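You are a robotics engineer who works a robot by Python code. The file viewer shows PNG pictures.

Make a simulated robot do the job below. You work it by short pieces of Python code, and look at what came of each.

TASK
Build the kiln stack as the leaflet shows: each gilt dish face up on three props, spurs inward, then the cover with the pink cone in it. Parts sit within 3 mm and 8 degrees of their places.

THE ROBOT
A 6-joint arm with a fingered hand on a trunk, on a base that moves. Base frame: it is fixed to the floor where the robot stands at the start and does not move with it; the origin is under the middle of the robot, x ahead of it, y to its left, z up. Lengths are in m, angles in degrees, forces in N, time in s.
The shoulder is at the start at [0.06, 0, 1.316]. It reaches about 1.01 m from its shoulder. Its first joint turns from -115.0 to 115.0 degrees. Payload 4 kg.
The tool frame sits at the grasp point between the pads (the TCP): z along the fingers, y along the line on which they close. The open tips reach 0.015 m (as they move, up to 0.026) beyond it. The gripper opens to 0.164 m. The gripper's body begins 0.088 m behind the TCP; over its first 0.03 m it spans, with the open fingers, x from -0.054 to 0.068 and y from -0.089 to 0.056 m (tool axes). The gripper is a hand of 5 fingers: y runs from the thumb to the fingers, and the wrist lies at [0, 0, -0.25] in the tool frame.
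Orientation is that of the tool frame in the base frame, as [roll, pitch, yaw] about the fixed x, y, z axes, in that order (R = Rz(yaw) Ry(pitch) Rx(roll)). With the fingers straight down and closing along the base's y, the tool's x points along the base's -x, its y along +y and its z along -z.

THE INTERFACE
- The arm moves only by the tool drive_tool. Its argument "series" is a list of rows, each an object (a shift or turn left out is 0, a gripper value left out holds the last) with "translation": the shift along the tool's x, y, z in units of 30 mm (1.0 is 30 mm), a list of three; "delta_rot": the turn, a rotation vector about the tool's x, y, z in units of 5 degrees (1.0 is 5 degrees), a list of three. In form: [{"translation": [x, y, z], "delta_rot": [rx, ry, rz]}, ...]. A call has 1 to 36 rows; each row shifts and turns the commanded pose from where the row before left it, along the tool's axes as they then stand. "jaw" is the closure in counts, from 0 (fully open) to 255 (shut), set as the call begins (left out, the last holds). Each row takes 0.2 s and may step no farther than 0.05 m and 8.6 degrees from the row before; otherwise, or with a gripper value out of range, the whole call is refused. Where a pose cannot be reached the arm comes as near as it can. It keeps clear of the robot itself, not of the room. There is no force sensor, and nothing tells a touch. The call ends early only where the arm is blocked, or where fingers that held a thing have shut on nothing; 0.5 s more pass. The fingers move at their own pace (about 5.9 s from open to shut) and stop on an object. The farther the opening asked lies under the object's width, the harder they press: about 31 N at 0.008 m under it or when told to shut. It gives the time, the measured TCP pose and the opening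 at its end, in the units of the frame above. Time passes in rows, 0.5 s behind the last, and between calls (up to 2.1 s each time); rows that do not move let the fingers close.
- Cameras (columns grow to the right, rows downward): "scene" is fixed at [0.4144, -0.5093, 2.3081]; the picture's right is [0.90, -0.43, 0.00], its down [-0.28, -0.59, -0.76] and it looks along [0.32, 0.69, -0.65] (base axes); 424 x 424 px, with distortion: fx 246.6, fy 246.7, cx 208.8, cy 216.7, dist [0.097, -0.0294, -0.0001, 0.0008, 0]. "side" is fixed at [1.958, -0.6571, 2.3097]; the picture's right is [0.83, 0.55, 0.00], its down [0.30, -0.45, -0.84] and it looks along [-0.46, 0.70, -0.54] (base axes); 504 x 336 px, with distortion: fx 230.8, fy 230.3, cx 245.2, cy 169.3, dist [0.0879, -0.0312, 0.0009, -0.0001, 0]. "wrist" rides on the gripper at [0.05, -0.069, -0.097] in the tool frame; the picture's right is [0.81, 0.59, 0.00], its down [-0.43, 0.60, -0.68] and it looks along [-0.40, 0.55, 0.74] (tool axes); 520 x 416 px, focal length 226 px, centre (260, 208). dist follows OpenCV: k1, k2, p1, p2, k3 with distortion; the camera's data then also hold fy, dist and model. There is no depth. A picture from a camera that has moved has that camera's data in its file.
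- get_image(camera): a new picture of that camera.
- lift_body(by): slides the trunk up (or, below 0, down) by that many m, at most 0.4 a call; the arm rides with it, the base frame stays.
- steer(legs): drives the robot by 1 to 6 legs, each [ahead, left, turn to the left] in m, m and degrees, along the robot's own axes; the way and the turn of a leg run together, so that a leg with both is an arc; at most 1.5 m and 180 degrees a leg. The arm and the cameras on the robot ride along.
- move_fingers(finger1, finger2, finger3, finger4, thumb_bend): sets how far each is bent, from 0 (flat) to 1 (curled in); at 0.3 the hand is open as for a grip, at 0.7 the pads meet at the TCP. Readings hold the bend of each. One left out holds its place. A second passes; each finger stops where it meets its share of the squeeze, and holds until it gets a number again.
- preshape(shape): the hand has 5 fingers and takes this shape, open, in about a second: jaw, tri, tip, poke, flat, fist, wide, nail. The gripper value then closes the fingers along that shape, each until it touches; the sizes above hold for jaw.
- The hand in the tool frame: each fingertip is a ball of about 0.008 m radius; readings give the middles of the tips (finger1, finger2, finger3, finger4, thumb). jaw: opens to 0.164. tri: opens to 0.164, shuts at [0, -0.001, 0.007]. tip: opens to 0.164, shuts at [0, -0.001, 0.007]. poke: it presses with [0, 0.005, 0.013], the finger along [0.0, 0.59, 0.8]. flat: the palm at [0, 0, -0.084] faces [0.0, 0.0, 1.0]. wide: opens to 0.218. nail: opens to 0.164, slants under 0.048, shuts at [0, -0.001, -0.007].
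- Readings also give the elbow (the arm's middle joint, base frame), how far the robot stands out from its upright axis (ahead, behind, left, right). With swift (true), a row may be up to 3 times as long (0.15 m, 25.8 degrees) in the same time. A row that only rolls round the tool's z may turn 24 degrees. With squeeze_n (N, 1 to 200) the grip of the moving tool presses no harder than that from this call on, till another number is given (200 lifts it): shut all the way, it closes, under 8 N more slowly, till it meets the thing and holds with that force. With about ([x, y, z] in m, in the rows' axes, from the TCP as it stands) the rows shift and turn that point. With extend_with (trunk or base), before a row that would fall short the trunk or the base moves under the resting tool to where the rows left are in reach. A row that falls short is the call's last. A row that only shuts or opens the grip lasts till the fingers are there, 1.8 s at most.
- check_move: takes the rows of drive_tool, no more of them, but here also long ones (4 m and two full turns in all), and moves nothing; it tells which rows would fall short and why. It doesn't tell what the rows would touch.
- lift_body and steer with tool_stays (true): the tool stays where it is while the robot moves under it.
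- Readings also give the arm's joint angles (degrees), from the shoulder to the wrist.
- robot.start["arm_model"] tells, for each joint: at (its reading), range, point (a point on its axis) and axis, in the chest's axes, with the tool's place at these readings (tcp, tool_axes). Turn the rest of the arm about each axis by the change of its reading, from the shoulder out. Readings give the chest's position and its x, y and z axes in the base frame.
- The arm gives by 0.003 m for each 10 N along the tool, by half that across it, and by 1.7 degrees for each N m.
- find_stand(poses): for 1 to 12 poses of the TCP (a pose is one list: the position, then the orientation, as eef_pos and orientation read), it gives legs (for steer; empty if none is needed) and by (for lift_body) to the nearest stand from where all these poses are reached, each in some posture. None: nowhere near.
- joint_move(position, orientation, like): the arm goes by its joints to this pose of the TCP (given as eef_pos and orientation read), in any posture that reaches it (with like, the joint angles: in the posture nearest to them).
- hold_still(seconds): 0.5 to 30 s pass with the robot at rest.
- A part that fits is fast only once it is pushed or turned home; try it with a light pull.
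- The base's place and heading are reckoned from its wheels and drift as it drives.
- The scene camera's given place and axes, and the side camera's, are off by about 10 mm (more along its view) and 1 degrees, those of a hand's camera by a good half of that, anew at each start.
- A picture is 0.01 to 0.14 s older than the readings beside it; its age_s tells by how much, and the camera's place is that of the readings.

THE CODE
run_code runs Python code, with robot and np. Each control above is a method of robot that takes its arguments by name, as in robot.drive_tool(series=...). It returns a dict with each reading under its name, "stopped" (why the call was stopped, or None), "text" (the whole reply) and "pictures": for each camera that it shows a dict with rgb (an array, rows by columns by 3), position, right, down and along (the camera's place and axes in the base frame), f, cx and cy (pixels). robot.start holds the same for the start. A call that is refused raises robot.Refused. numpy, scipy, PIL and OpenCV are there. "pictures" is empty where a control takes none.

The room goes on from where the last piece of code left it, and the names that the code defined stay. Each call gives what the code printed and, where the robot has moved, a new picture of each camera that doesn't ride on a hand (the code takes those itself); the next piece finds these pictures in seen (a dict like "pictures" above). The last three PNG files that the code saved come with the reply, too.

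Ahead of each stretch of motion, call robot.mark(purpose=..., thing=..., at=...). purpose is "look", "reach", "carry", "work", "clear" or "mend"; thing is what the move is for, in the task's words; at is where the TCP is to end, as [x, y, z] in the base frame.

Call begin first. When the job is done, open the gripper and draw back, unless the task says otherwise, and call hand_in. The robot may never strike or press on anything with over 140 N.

Request:
begin()

```text
The code runs in /workdir/runs/start0.
time: 0.0
eef_pos: [0.4551, -0.25, 1.2004]
orientation: [-180.0, 0.0, 180.0]
opening: 0.164
shape: jaw
bend: [0.3, 0.3, 0.3, 0.3, 0.3]
fingertips: [[0.0851, -0.0278, 0.0075], [0.0525, 0.0728, 0.0074], [-0.0528, 0.0728, 0.0068], [-0.0848, -0.0278, 0.0067], [-0.0001, -0.0898, 0.0063]]
joint angles: [32.4, 12.3, 0.0, 112.8, 0.0, 54.9, -122.3]
elbow: [0.1546, -0.0599, 1.6523]
trunk travel left (down, up): [-0.844, 0.146]
robot x, y, heading: [-0.0036, 0.0007, -0.0]
stands out: [0.552, 0.308, 0.308, 0.348]
chest position: [0.0014, -0.0001, 1.3156]
chest axes: [[1.0, 0.0, -0.0009], [0.0, 1.0, -0.0001], [0.0009, 0.0001, 1.0]]
at 0 s; pictures: scene, side
```

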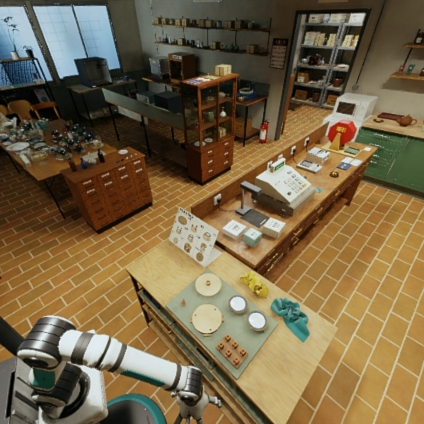

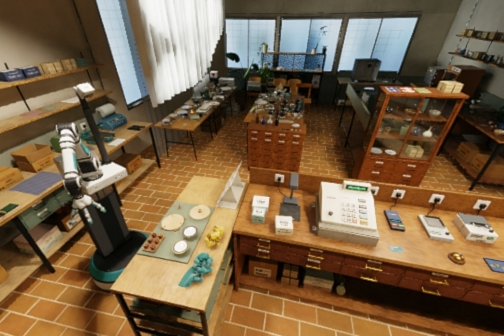

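```python
from PIL import Image
import cv2
print(robot.start.keys())
print(robot.start['arm_model'])
P={}
for c in ['scene','side','wrist']:
    r=robot.get_image(camera=c)
    P[c]=r['pictures'][c]
    print(c,{k:v for k,v in P[c].items() if k!='rgb'})
def crop(p,box,s,name):
    im=Image.fromarray(p['rgb'] if isinstance(p,dict) else p).crop(box)
    im=im.resize((int(im.width*s),int(im.height*s)),Image.BICUBIC); im.save(name)
crop(P['scene'],(150,195,330,395),5,'a.png')
crop(P['side'],(120,160,260,300),7,'b.png')
crop(P['wrist'],(0,0,520,416),2,'c.png')
```

```text
dict_keys(['stopped', 'text', 'time', 'eef_pos', 'orientation', 'opening', 'shape', 'bend', 'fingertips', 'joint angles', 'elbow', 'trunk travel left (down, up)', 'robot x, y, heading', 'stands out', 'chest position', 'chest axes', 'pictures', 'arm_model'])
{'at': [32.35, 12.3, 0.0, 112.8, -0.01, 54.91, -122.34], 'range': [[-112.0, 112.0], [-18.0, 155.0], [0.0, 0.0], [2.0, 147.0], [-164.0, 164.0], [-81.0, 81.0], [-172.0, 172.0]], 'point': [[0.0589, -0.0001, -0.0996], [0.0588, -0.0001, 0.0004], [0.0777, -0.0121, 0.1038], [0.1541, -0.0607, 0.3368], [0.2624, -0.1293, 0.2944], [0.4526, -0.2496, 0.1365], [0.4526, -0.2496, 0.0665]], 'axis': [[0.0009, 0.0001, -1.0], [0.5351, 0.8448, 0.0005], [0.0, 0.0, 0.0], [0.5351, 0.8448, 0.0005], [0.6917, -0.4378, -0.5744], [0.535, 0.8448, 0.0004], [0.0008, 0.0, -1.0]], 'slides': [False, False, False, False, False, False, False], 'tcp': [0.4528, -0.2496, -0.1135], 'tool_axes': [[-1.0, 0.0, -0.0008], [0.0, 1.0, 0.0], [0.0008, 0.0, -1.0]]}
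scene {'position': array([ 0.4144, -0.5093,  2.3081]), 'right': array([ 0.9049, -0.4255,  0.    ]), 'down': array([-0.2759, -0.5866, -0.7614]), 'along': array([ 0.324 ,  0.689 , -0.6482]), 'f': 246.6, 'cx': 208.8, 'cy': 216.7, 'fy': 246.7, 'dist': array([ 0.097 , -0.0294, -0.0001,  0.0008,  0.    ]), 'model': 'radial', 'age_s': 0.11}
side {'position': array([ 1.958 , -0.6571,  2.3097]), 'right': array([0.8341, 0.5516, 0.    ]), 'down': array([ 0.2979, -0.4506, -0.8416]), 'along': array([-0.4642,  0.702 , -0.5402]), 'f': 230.8, 'cx': 245.2, 'cy': 169.3, 'fy': 230.3, 'dist': array([ 0.0879, -0.0312,  0.0009, -0.0001,  0.    ]), 'model': 'radial', 'age_s': 0.098}
wrist {'position': array([ 0.4056, -0.3181,  1.299 ]), 'right': array([-8.083e-01,  5.888e-01, -2.000e-04]), 'down': array([0.4333, 0.595 , 0.6769]), 'along': array([ 0.3987,  0.5471, -0.7361]), 'f': 226.1, 'cx': 260.0, 'cy': 208.0, 'age_s': 0.119}
at 0 s; pictures: a.png, b.png, c.png
```

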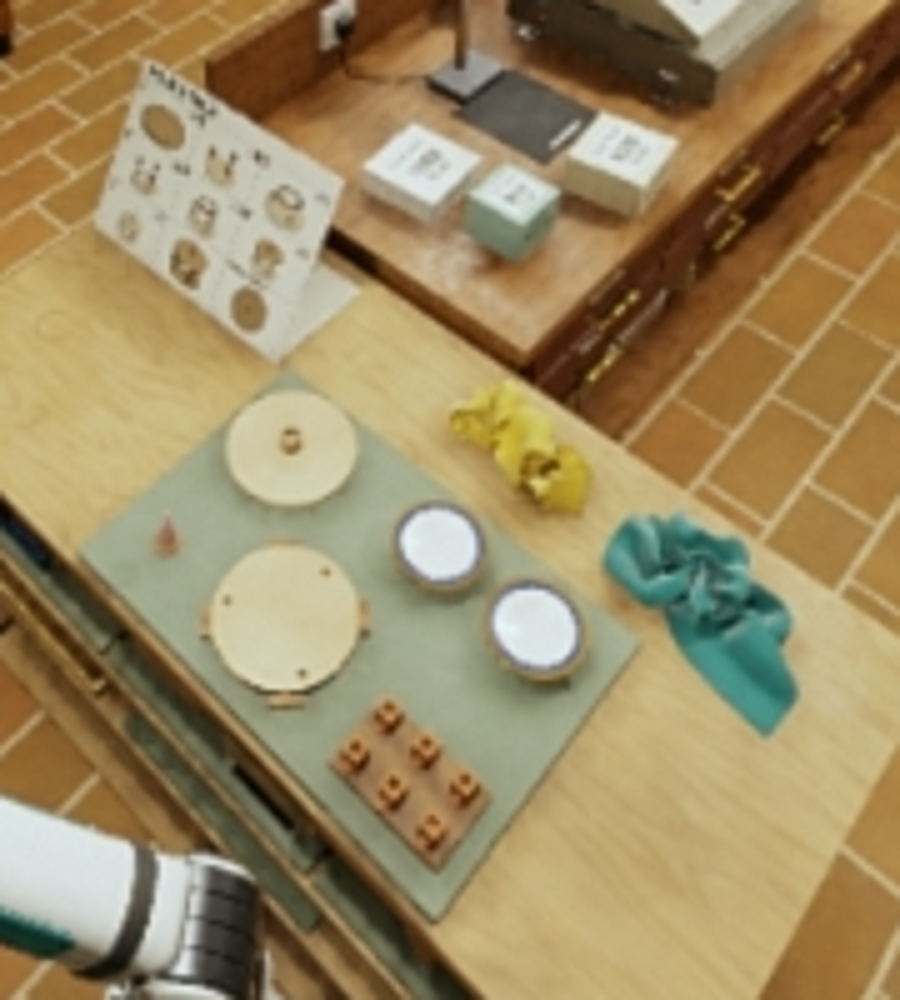

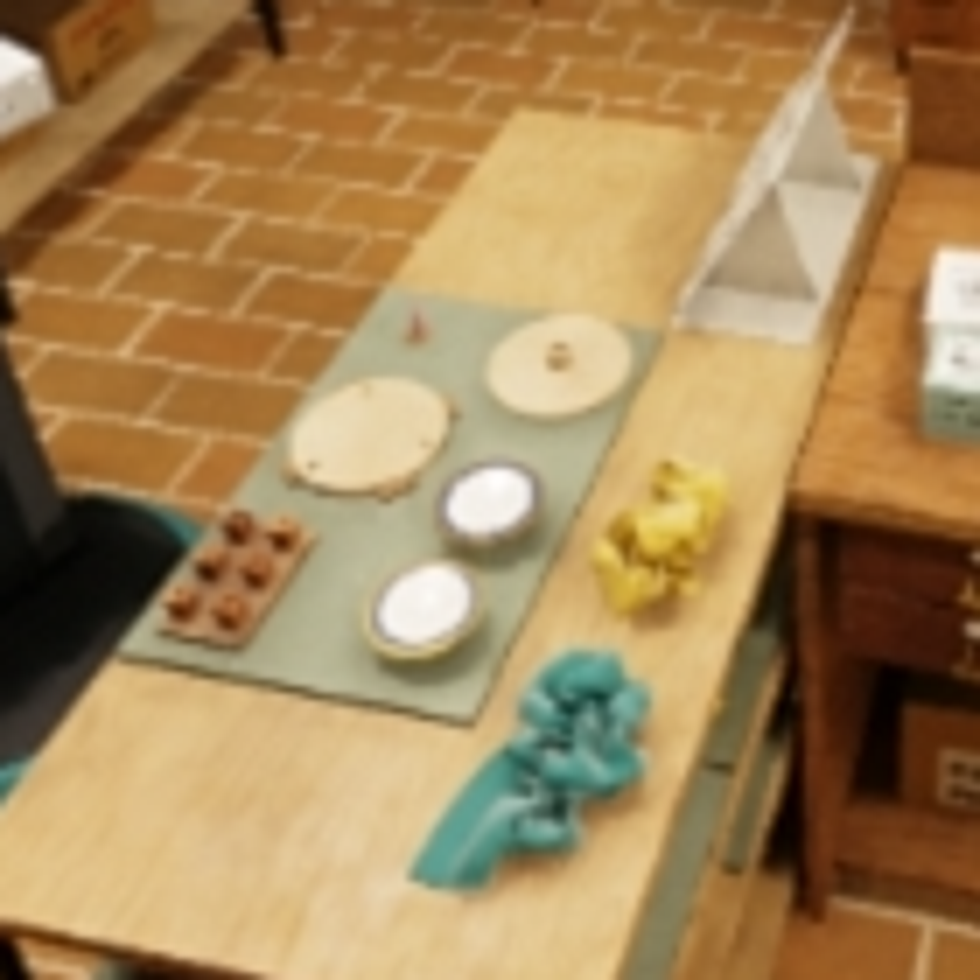

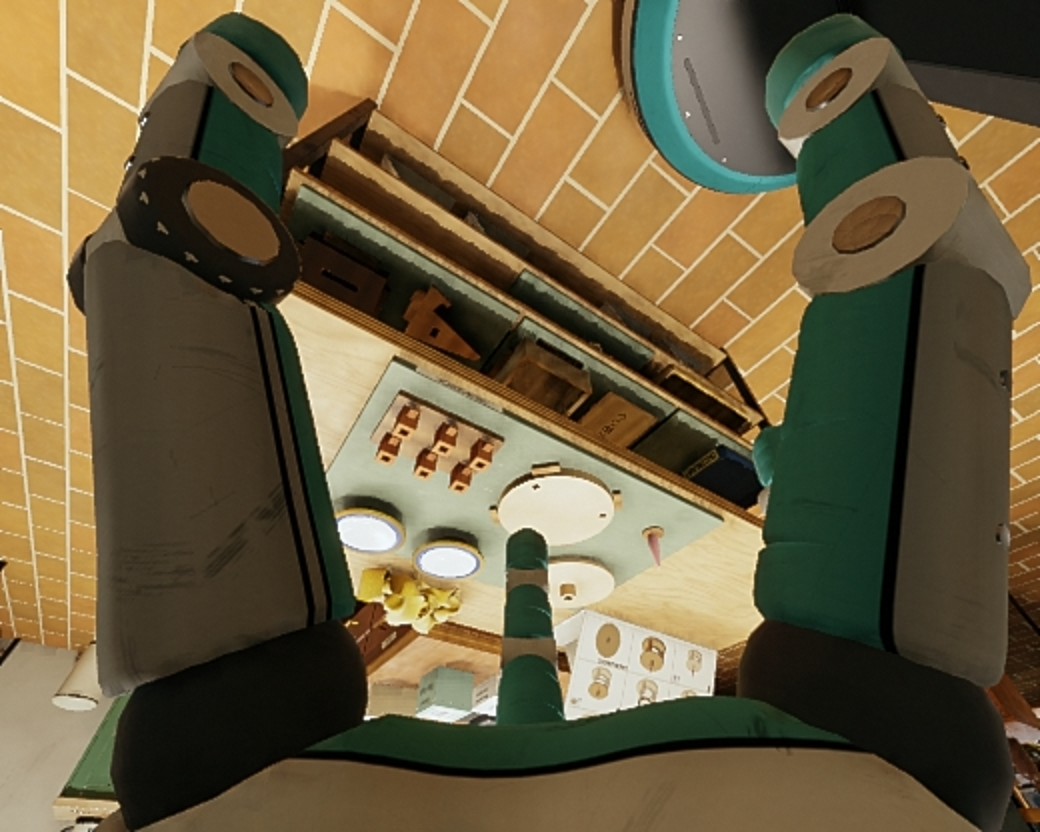

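```python
from scipy.spatial.transform import Rotation as Rot
np.set_printoptions(precision=4,suppress=True,linewidth=160)
def Kof(p): return np.array([[p['f'],0,p['cx']],[0,p.get('fy',p['f']),p['cy']],[0,0,1.]])
def Rof(p): return np.array([p['right'],p['down'],p['along']]).T
def ray(p,uv):
    n=cv2.undistortPoints(np.array([[uv]],float),Kof(p),np.array(p.get('dist',np.zeros(5)),float))[0,0]
    d=Rof(p)@np.array([n[0],n[1],1]); return np.array(p['position']),d/np.linalg.norm(d)
def onz(p,uv,z):
    o,d=ray(p,uv); return o+d*(z-o[2])/d[2]
def proj(p,X):
    X=np.atleast_2d(np.array(X,float)); c=(X-p['position'])@Rof(p)
    return cv2.projectPoints(c,np.zeros(3),np.zeros(3),Kof(p),np.array(p.get('dist',np.zeros(5)),float))[0][:,0]
def tri(obs):
    A=np.zeros((3,3));b=np.zeros(3);rs=[ray(p,uv) for p,uv in obs]
    for o,d in rs:
        M=np.eye(3)-np.outer(d,d);A+=M;b+=M@o
    X=np.linalg.solve(A,b)
    return X,[round(float(np.linalg.norm(np.cross(X-o,d))),4) for o,d in rs]
sa=lambda x,y:(150+x/5-.5,195+y/5-.5)
sb=lambda x,y:(120+x/7-.5,160+y/7-.5)
sc=lambda x,y:(x/2-.5,y/2-.5)
pts={'matNL':((82,555),(388,290),(724,518)),'matNR':((435,920),(118,655),(393,357)),'matFR':((640,645),(473,720),None),'matFL':((287,372),(665,328),None),
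'knob':((290,438),(559,353),(568,593)),'dish1':((440,545),(490,501),(447,560)),'dish2':((535,628),(423,606),(366,531)),
'h1':((227,600),(366,388),(603,515)),'h2':((301,673),(313,465),(536,486)),'h3':((326,572),(425,443),None),'cone':((167,545),(416,337),(652,533)),
'leafBR':((277,360),(678,325),None),'leafTR':((343,183),(778,185),None),'leafTL':((143,60),(850,8),None)}
for k,(a,b,c) in pts.items():
    o=[(P['scene'],sa(*a)),(P['side'],sb(*b))]
    print(k,*tri(o), *(tri(o+[(P['wrist'],sc(*c))]) if c else []))
crop(P['wrist'],(160,160,380,370),5,'c.png')
crop(P['scene'],(162,200,226,272),14,'a.png')
```

```text
matNL [0.523  0.3423 0.9144] [0.0096, 0.0096] [0.5099 0.3527 0.8926] [0.0155, 0.0145, 0.0132]
matNR [ 0.7197 -0.1742  0.9108] [0.0002, 0.0002] [ 0.7073 -0.1672  0.8869] [0.0174, 0.0065, 0.0144]
matFR [ 1.0706 -0.0374  0.9051] [0.002, 0.002]
matFL [0.8659 0.4882 0.9062] [0.0095, 0.0095]
knob [0.8125 0.3603 0.9415] [0.0045, 0.0045] [0.806  0.3697 0.922 ] [0.0112, 0.0105, 0.0108]
dish1 [0.9121 0.1471 0.9422] [0.0031, 0.0031] [0.9059 0.155  0.922 ] [0.0124, 0.009, 0.0111]
dish2 [0.9567 0.0122 0.9443] [0.0009, 0.0009] [0.95   0.0201 0.922 ] [0.0144, 0.0081, 0.0123]
h1 [0.6559 0.1975 0.9343] [0.0041, 0.0041] [0.6455 0.2061 0.9135] [0.0135, 0.0095, 0.0121]
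h2 [0.6983 0.0852 0.9316] [0.0026, 0.0026] [0.6882 0.0928 0.9113] [0.0138, 0.0076, 0.0118]
h3 [0.7761 0.1789 0.929 ] [0.0016, 0.0016]
cone [0.6198 0.3042 0.9149] [0.005, 0.005] [0.6115 0.3117 0.8988] [0.0106, 0.0088, 0.0092]
leafBR [0.8648 0.5175 0.8933] [0.0055, 0.0055]
leafTR [0.9939 0.5753 1.1377] [0.0039, 0.0039]
leafTL [0.8387 0.9525 1.1433] [0.0093, 0.0093]
at 0 s; pictures: c.png, a.png
```

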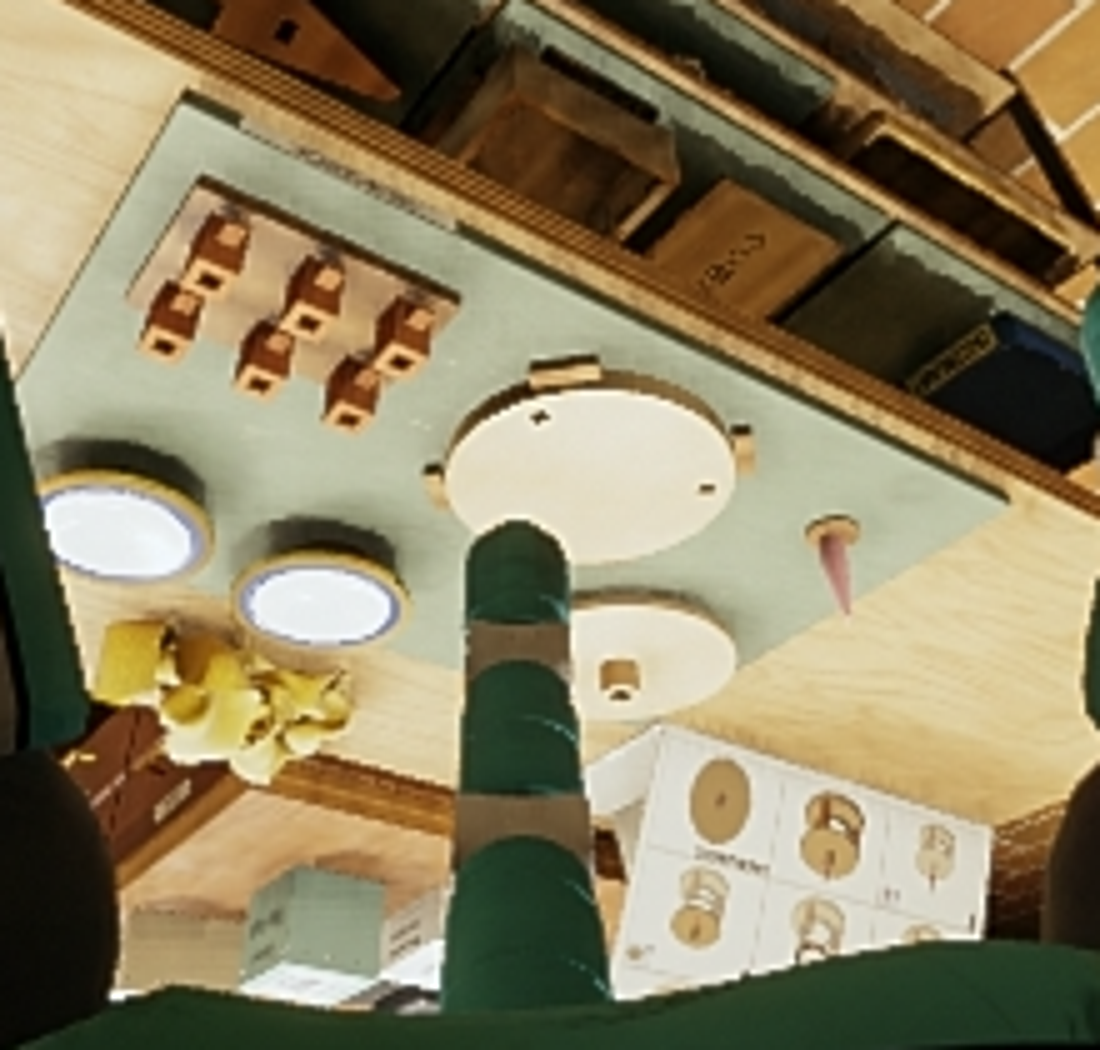

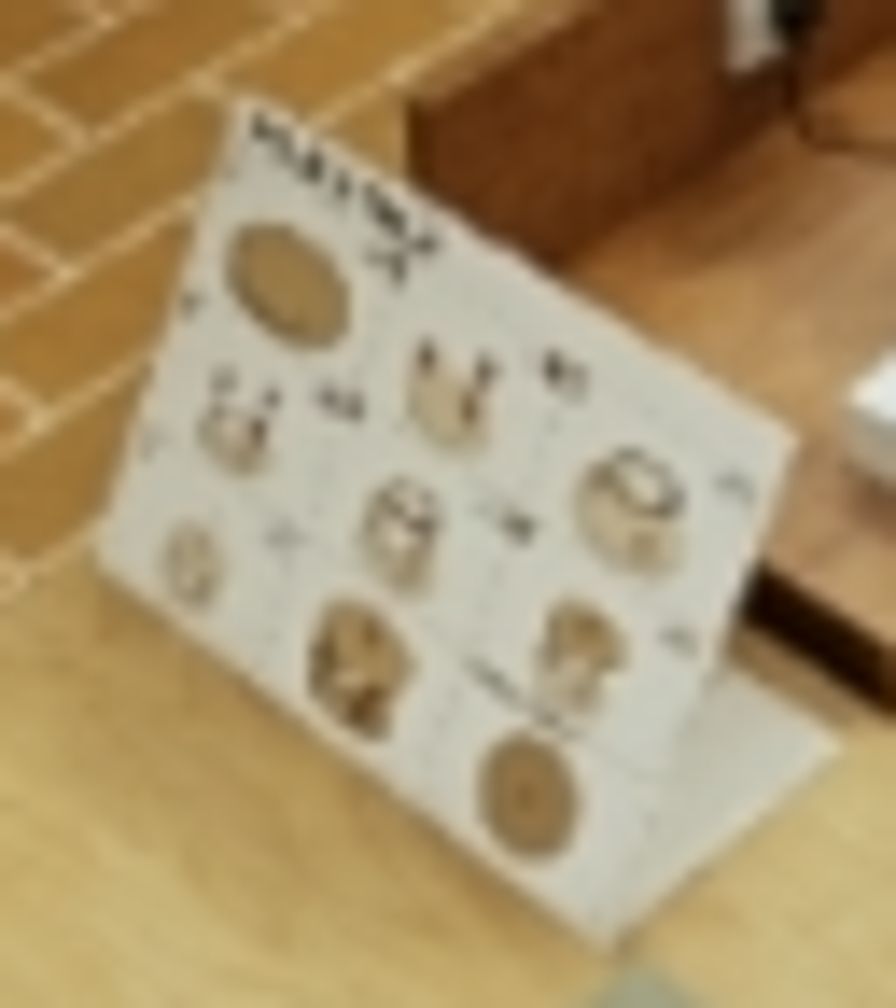

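```python
LOG=[]
def pose_of(r):
    T=np.eye(4);T[:3,:3]=Rot.from_euler('xyz',r['orientation'],degrees=True).as_matrix();T[:3,3]=r['eef_pos'];return T
def snap(name=None,s=2):
    r=robot.get_image(camera='wrist');p=r['pictures']['wrist']
    rr=r if 'eef_pos' in r else LAST
    p['T']=pose_of(rr);p['tips']=np.array(rr['fingertips']);p['r']={k:v for k,v in rr.items() if k!='pictures'}
    LOG.append(p)
    if name: crop(p,(0,0,520,416),s,name)
    print('snap',len(LOG)-1,rr['eef_pos'],rr['orientation'])
    return p
LAST=robot.start
r=robot.get_image(camera='wrist');print(r['text'])
snap()
robot.mark(purpose='reach',thing='kiln stack parts on the table',at=[0.72,-0.045,1.2])
LAST=robot.steer(legs=[[0.209,-0.014,21]])
print(LAST['text'])
snap('c.png')
```

```text
taken
snap 0 [0.4551, -0.25, 1.2004] [-180.0, 0.0, 180.0]
time: 2.3
eef_pos: [0.7202, -0.0528, 1.2]
orientation: [-179.9, -0.2, -159.7]
opening: 0.164
shape: jaw
bend: [0.3, 0.3, 0.3, 0.3, 0.3]
fingertips: [[0.0851, -0.0278, 0.0075], [0.0525, 0.0728, 0.0074], [-0.0528, 0.0728, 0.0068], [-0.0848, -0.0278, 0.0067], [-0.0001, -0.0898, 0.0063]]
joint angles: [32.3, 12.3, 0.0, 112.8, -0.1, 55.0, -122.3]
elbow: [0.3758, 0.0209, 1.6546]
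trunk travel left (down, up): [-0.844, 0.146]
robot x, y, heading: [0.2102, 0.0233, 20.3]
stands out: [0.552, 0.35, 0.308, 0.348]
chest position: [0.2082, 0.0251, 1.3163]
chest axes: [[0.938, 0.3467, -0.0013], [-0.3467, 0.938, 0.0], [0.0012, 0.0005, 1.0]]
snap 1 [0.7202, -0.0528, 1.2] [-179.9, -0.2, -159.7]
at 2 s; pictures: scene, side, c.png
```

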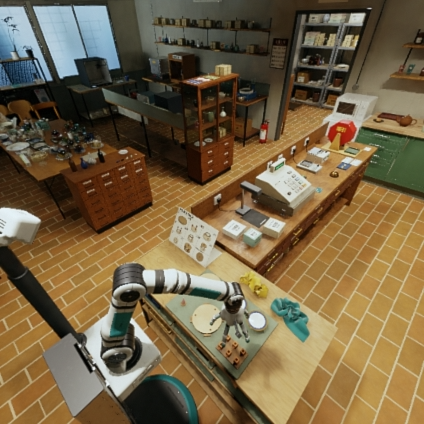

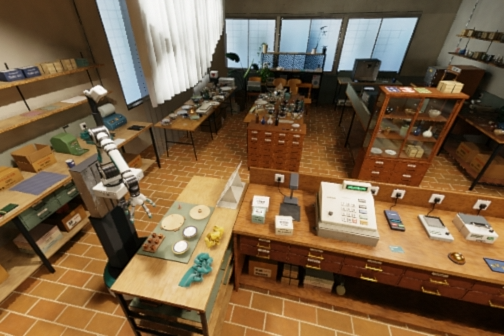

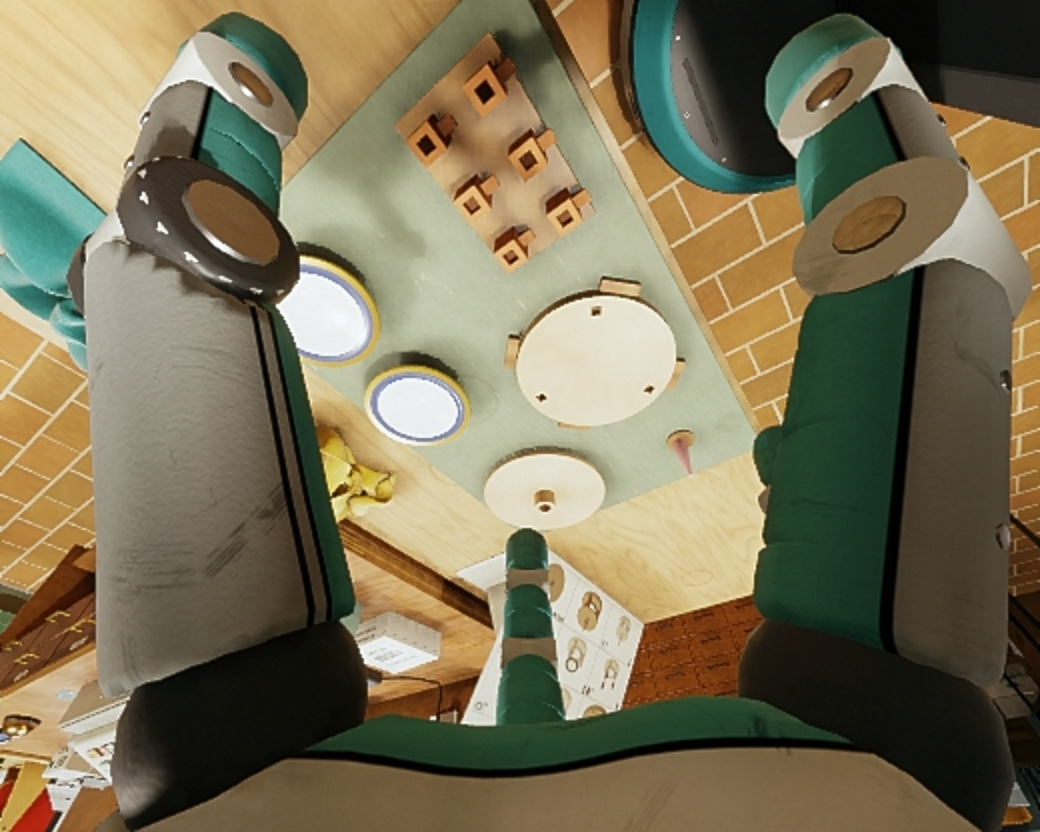

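```python
p=LOG[1]
crop(p,(185,10,315,145),8,'a.png')
crop(p,(170,125,370,275),5,'b.png')
for q in LOG:
    T=q['T'];print(T[:3,:3].T@(q['position']-T[:3,3]));print(T[:3,:3].T@Rof(q))
```

```text
[ 0.0495 -0.0681 -0.0986]
[[ 0.8083 -0.4333 -0.3987]
 [ 0.5888  0.595   0.5471]
 [ 0.0002 -0.6769  0.7361]]
[ 0.05   -0.0693 -0.0969]
[[ 0.8086 -0.4323 -0.399 ]
 [ 0.5883  0.5939  0.549 ]
 [-0.0004 -0.6786  0.7346]]
at 2 s; pictures: a.png, b.png
```

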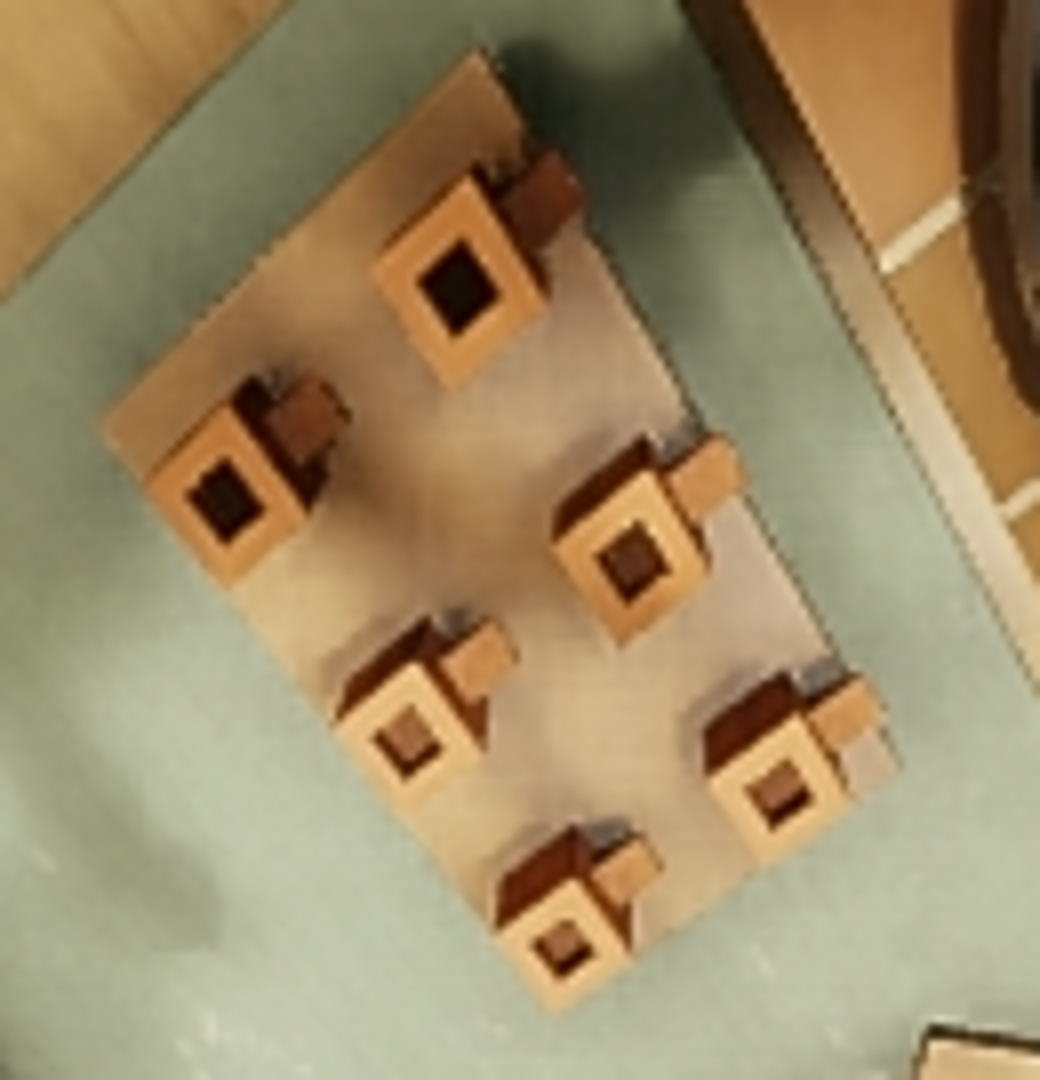

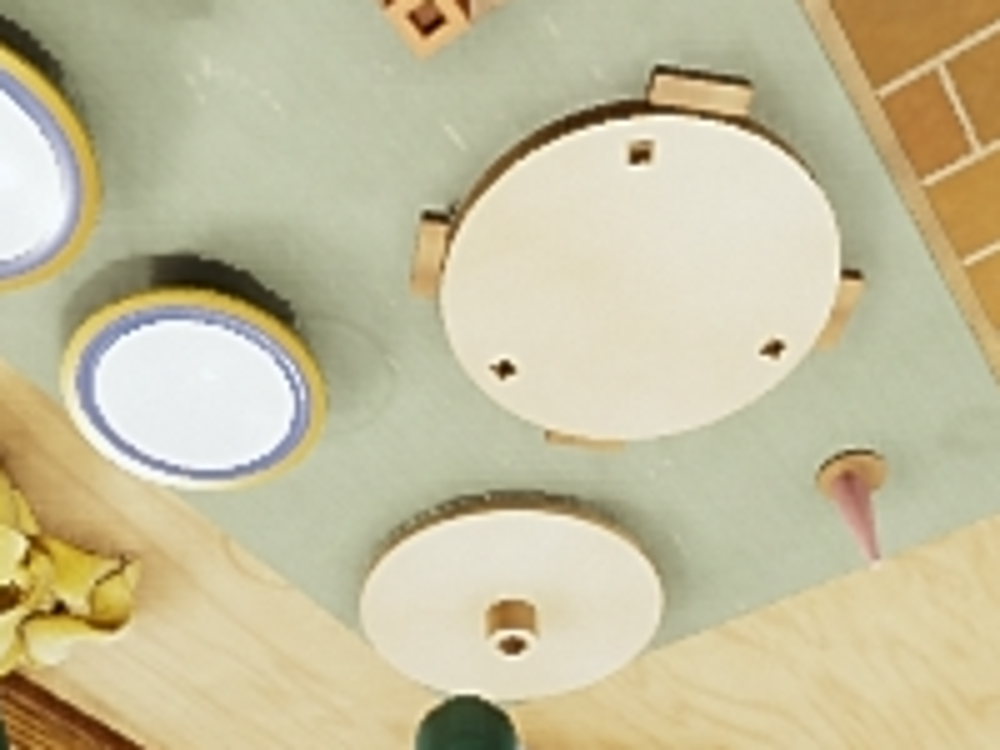

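```python
from scipy.interpolate import CubicSpline, PchipInterpolator
R0=np.diag([-1.,1,-1])
def Rz(a): return Rot.from_euler('z',a,degrees=True).as_matrix()
def Rdown(h): return Rz(h)@R0     # h: heading; tool x points to h+180, tool y to h+90
def mkT(p,R):
    T=np.eye(4);T[:3,:3]=R;T[:3,3]=p;return T
def rows_from(Ts):
    rows=[]
    for A,B in zip(Ts[:-1],Ts[1:]):
        D=np.linalg.inv(A)@B
        rows.append({'translation':(D[:3,3]/0.03).tolist(),'delta_rot':(Rot.from_matrix(D[:3,:3]).as_rotvec(degrees=True)/5).tolist()})
    return rows
def path(T0,T1,via=(),step=0.04,astep=8.0,rot_span=(0,1),rotvec=None,nmin=1):
    # Bezier curve with control points via, eased in and out
    C=np.array([T0[:3,3],*via,T1[:3,3]],float);m=len(C)-1
    from math import comb
    u=np.linspace(0,1,801)
    X=sum(comb(m,i)*((1-u)**(m-i)*u**i)[:,None]*C[i] for i in range(m+1))
    rv=Rot.from_matrix(T1[:3,:3]@T0[:3,:3].T).as_rotvec(degrees=True) if rotvec is None else np.array(rotvec)
    w=np.clip((u-rot_span[0])/(rot_span[1]-rot_span[0]),0,1)
    c=np.maximum(np.linalg.norm(np.diff(X,axis=0),axis=1)/step,np.diff(w)*np.linalg.norm(rv)/astep)+1e-9
    s=np.r_[0,np.cumsum(c)]
    n=max(nmin,int(np.ceil(s[-1]+(1.7 if s[-1]>2.5 else 0))))
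    v=np.ones(n)
    if n>=5: v[0]=0.45;v[1]=0.85;v[-1]=0.3;v[-2]=0.7
    k=np.r_[0,np.cumsum(v)]/v.sum()*s[-1]
    uu=np.interp(k,s,u)
    return [mkT([np.interp(a,u,X[:,j]) for j in range(3)],Rot.from_rotvec(rv*np.interp(a,u,w),degrees=True).as_matrix()@T0[:3,:3]) for a in uu]
CMD=pose_of(LAST)
def brief(r): print({k:r[k] for k in ['stopped','time','eef_pos','orientation','opening','bend','joint angles','chest position']})
def run(Ts,**kw):
    global LAST,CMD
    LAST=robot.drive_tool(series=rows_from(Ts),**kw);CMD=Ts[-1].copy();brief(LAST)
    M=pose_of(LAST);print('  meas-cmd mm',(M[:3,3]-CMD[:3,3])*1000,'deg',Rot.from_matrix(M[:3,:3]@CMD[:3,:3].T).as_rotvec(degrees=True))
    return LAST
def go(p,R,via=(),step=0.04,astep=8.0,rot_span=(0,1),nmin=1,hold=0,**kw):
    Ts=path(CMD,mkT(p,R),via,step,astep,rot_span,nmin=nmin);Ts+= [Ts[-1]]*hold
    return run(Ts,**kw)
CAMP=np.array([0.05,-0.069,-0.097])
az=28;h=az-54
Rl=Rot.from_rotvec(-32*np.array([-np.sin(np.radians(az)),np.cos(np.radians(az)),0]),degrees=True).as_matrix()@Rdown(h)
pl=np.array([0.655,0.608,1.14])-Rl@CAMP
print(pl,Rl[:,2])
Ts=path(CMD,mkT(pl,Rl),step=0.047)
print(len(Ts),robot.check_move(series=rows_from(Ts))['text'])
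```

```text
[0.7641 0.6662 1.1029] [ 0.4679  0.2488 -0.848 ]
19 every row is in reach
fingertips at the last pose, as now bent (base frame): [[0.687, 0.685, 1.061], [0.747, 0.755, 1.114], [0.834, 0.704, 1.147], [0.827, 0.603, 1.114], [0.737, 0.592, 1.061]]
at 2 s; pictures: scene, side
```

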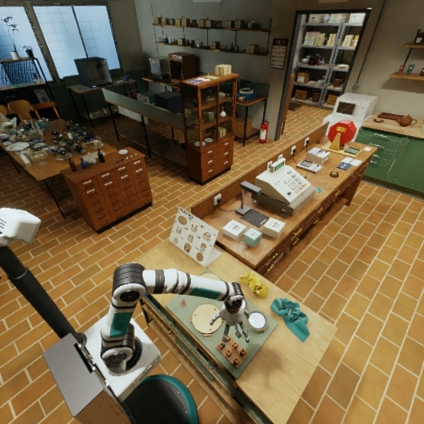

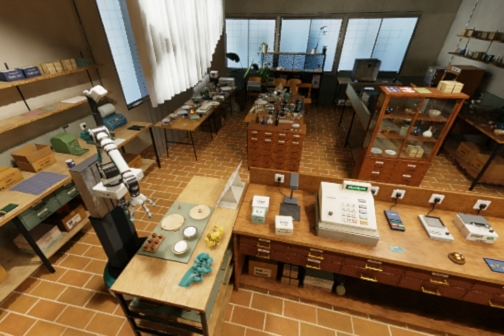

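```python
robot.mark(purpose='look',thing='leaflet',at=pl.tolist())
LAST=robot.preshape(shape='tri');print(LAST['fingertips'],LAST['bend'])
run(Ts)
p=snap('c.png')
im=Image.fromarray(p['rgb']).rotate(180).resize((1560,1248),Image.LANCZOS);im.save('a.png')
```

```text
[[0.1113, -0.0355, -0.0087], [0.0525, 0.0728, 0.0074], [-0.0528, 0.0728, 0.0068], [-0.1114, -0.0361, -0.0103], [-0.0001, -0.0898, 0.0063]] [0.01, 0.3, 0.3, 0.0, 0.25]
{'stopped': None, 'time': 8.0, 'eef_pos': [0.7665, 0.666, 1.1047], 'orientation': [153.2, 18.2, 149.6], 'opening': 0.1634, 'bend': [0.0, 0.3, 0.3, 0.0, 0.3], 'joint angles': [-35.0, 53.8, 0.0, 66.7, -26.3, 33.0, 10.1], 'chest position': [0.2085, 0.0283, 1.3156]}
  meas-cmd mm [ 2.3597 -0.1514  1.8055] deg [-0.0408 -0.0359 -0.0446]
snap 2 [0.7665, 0.666, 1.1047] [153.2, 18.2, 149.6]
at 8 s; pictures: scene, side, c.png, a.png
```

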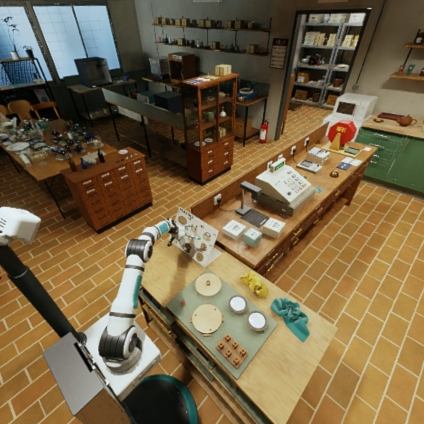

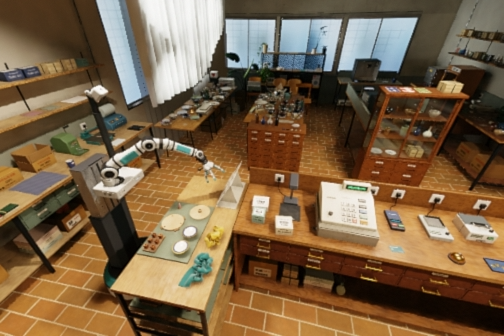

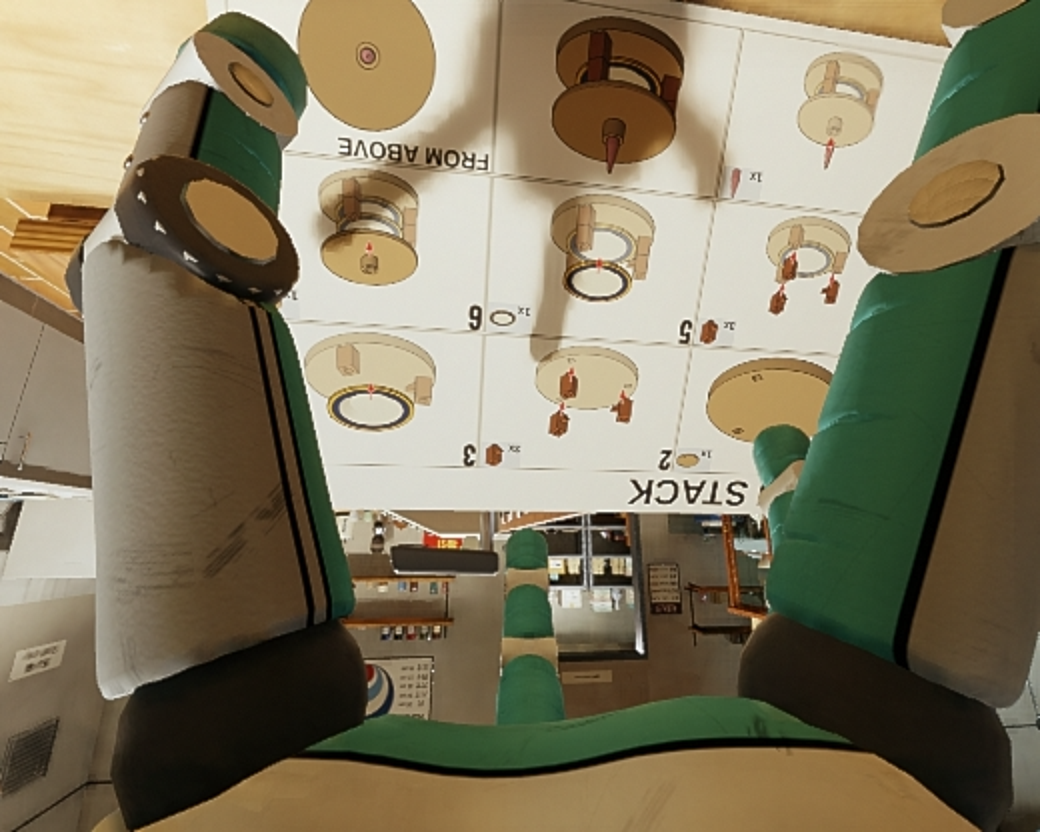

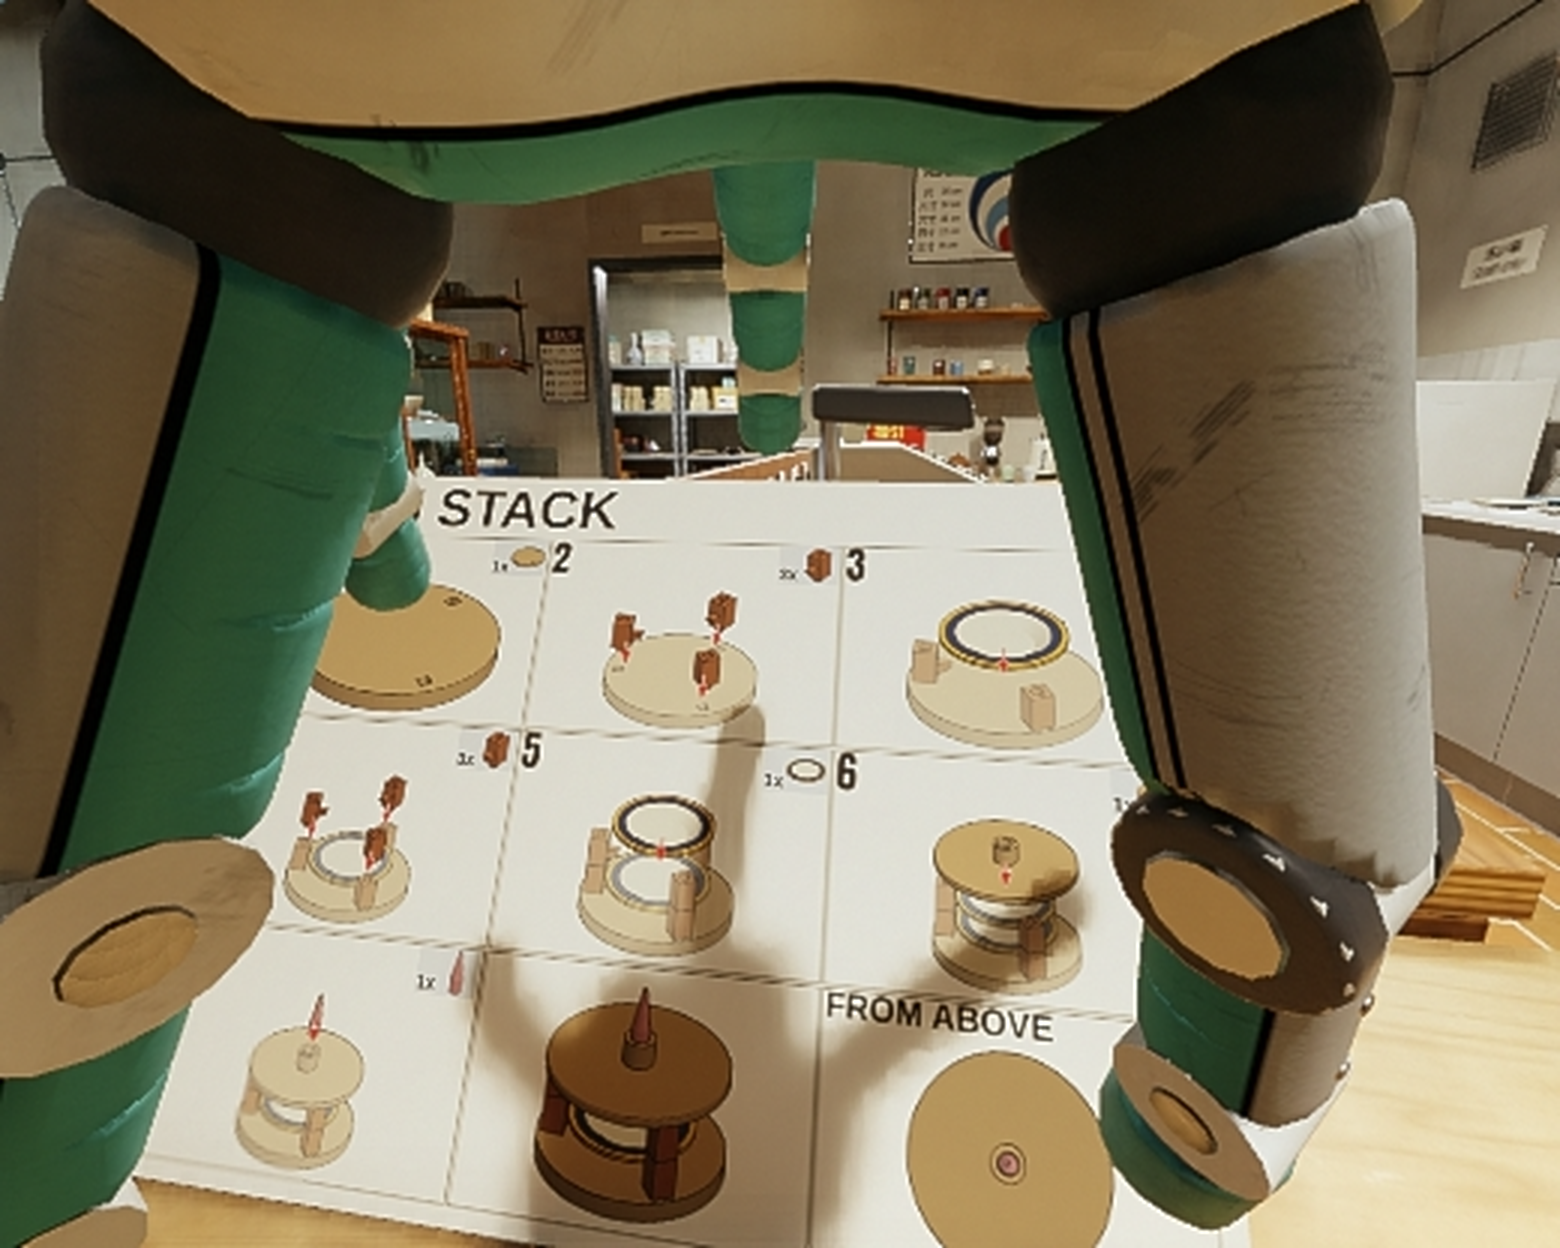

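```python
def avg(n=6):
    return np.mean([robot.get_image(camera='wrist')['pictures']['wrist']['rgb'].astype(float) for _ in range(n)],axis=0).round().astype(np.uint8)
A=avg();LOG[2]['rgb']=A
B=np.ascontiguousarray(A[::-1,::-1])
crop(B,(85,175,295,325),6,'a.png')
crop(B,(70,310,260,416),7,'b.png')
crop(B,(280,185,390,416),5,'c.png')
```

```text
at 8 s; pictures: a.png, b.png, c.png
```

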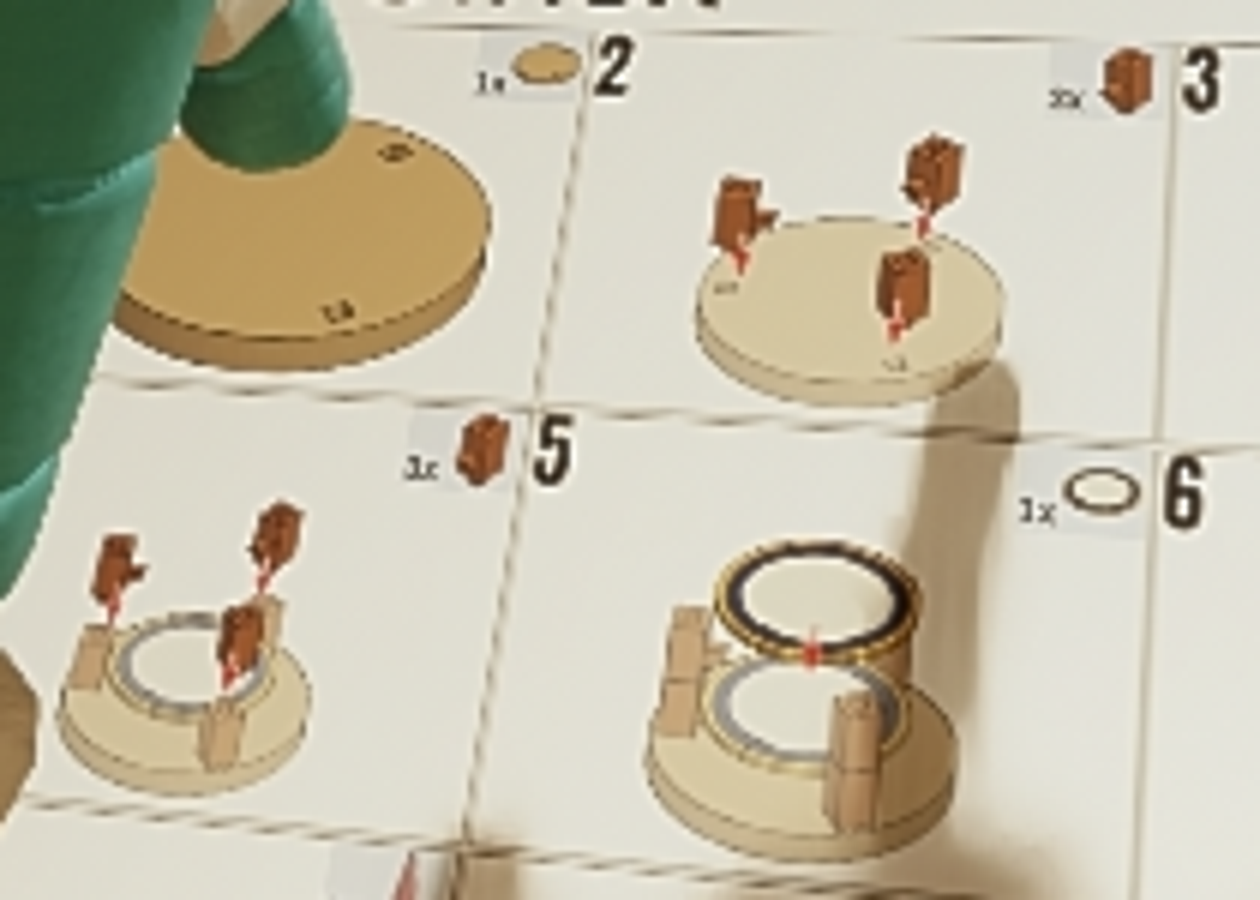

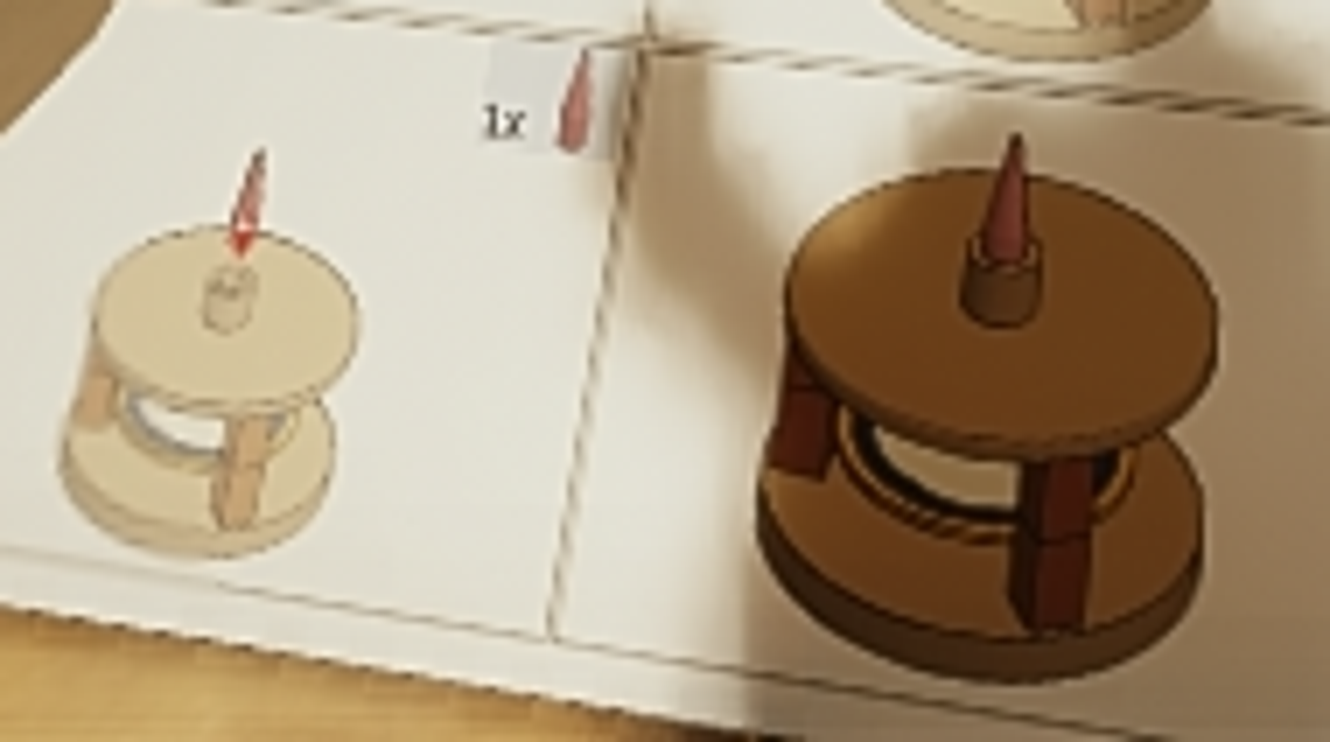

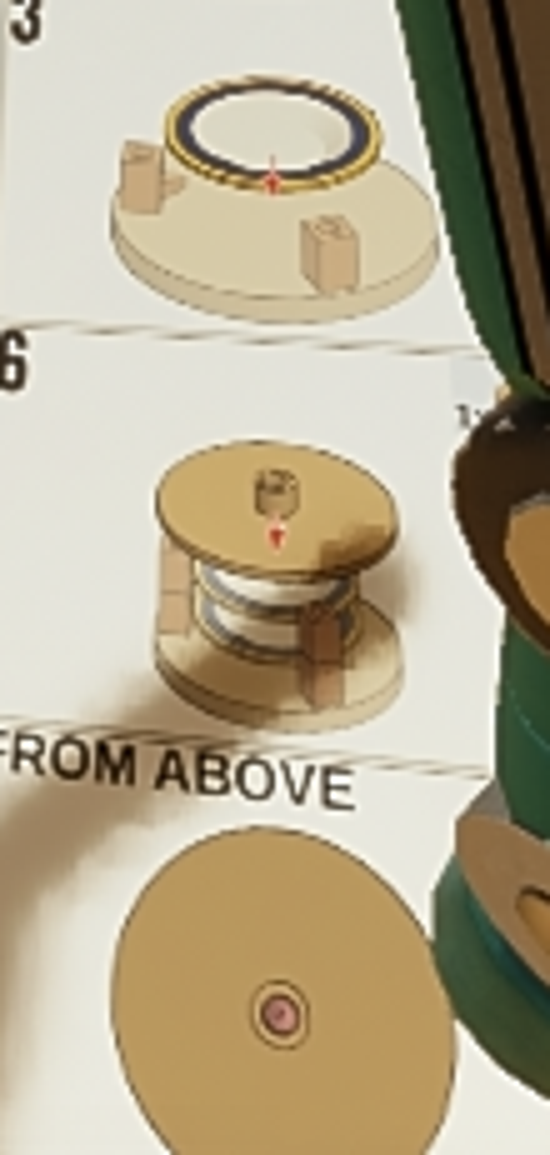

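```python
def snap(name=None,s=2,n=5):
    p=robot.get_image(camera='wrist')['pictures']['wrist'];p['rgb']=avg(n)
    rr=LAST
    p['T']=pose_of(rr);p['cmd']=CMD.copy();p['tips']=np.array(rr['fingertips']);p['r']={k:v for k,v in rr.items() if k!='pictures'}
    LOG.append(p)
    if name: crop(p,(0,0,520,416),s,name)
    print('snap',len(LOG)-1)
    return p
robot.mark(purpose='reach',thing='prop',at=[0.72,0.0,1.0])
go([0.70,0.29,1.05],Rdown(-40),step=0.047)
p=snap('c.png')
def overlay(p,box,s,name,pts=(),lines=(),circ=(),gain=1.0):
    a=p['rgb']
    if gain!=1: a=(255*(a/255.)**(1/gain)).astype(np.uint8)
    im=np.array(Image.fromarray(a).crop(box).resize((int((box[2]-box[0])*s),int((box[3]-box[1])*s)),Image.BICUBIC))
    f=lambda uv:tuple(np.round(((np.array(uv)+.5-box[:2])*s-.5)*16).astype(int).tolist())
    for uv in pts: cv2.circle(im,f(uv),32,(255,0,0),-1,cv2.LINE_AA,4)
    for L in lines:
        for a,b in zip(L[:-1],L[1:]): cv2.line(im,f(a),f(b),(0,80,255),1,cv2.LINE_AA,4)
    Image.fromarray(im).save(name)
def sphere_outline(p,X,r):
    d=X-p['position'];D=np.linalg.norm(d);d/=D;a=np.cross(d,[0.1,0.2,1]);a/=np.linalg.norm(a);b=np.cross(d,a)
    t=np.linspace(0,2*np.pi,40);return proj(p,X+r/np.sqrt(1-r*r/D/D)*(np.cos(t)[:,None]*a+np.sin(t)[:,None]*b))
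q=LOG[1];W=q['tips']@q['T'][:3,:3].T+q['T'][:3,3]
overlay(q,(0,0,520,416),2,'a.png',proj(q,W),[sphere_outline(q,w,0.008) for w in W])
```

```text
{'stopped': None, 'time': 10.5, 'eef_pos': [0.6982, 0.2867, 1.0529], 'orientation': [-179.8, 0.1, 140.1], 'opening': 0.1634, 'bend': [0.0, 0.3, 0.3, 0.0, 0.3], 'joint angles': [-8.9, 31.0, 0.0, 110.4, -0.1, 38.6, -20.9], 'chest position': [0.2073, 0.0256, 1.3152]}
  meas-cmd mm [-1.8 -3.3  2.9] deg [-0.2175  0.0518  0.0998]
snap 3
at 10 s; pictures: scene, side, c.png, a.png
```

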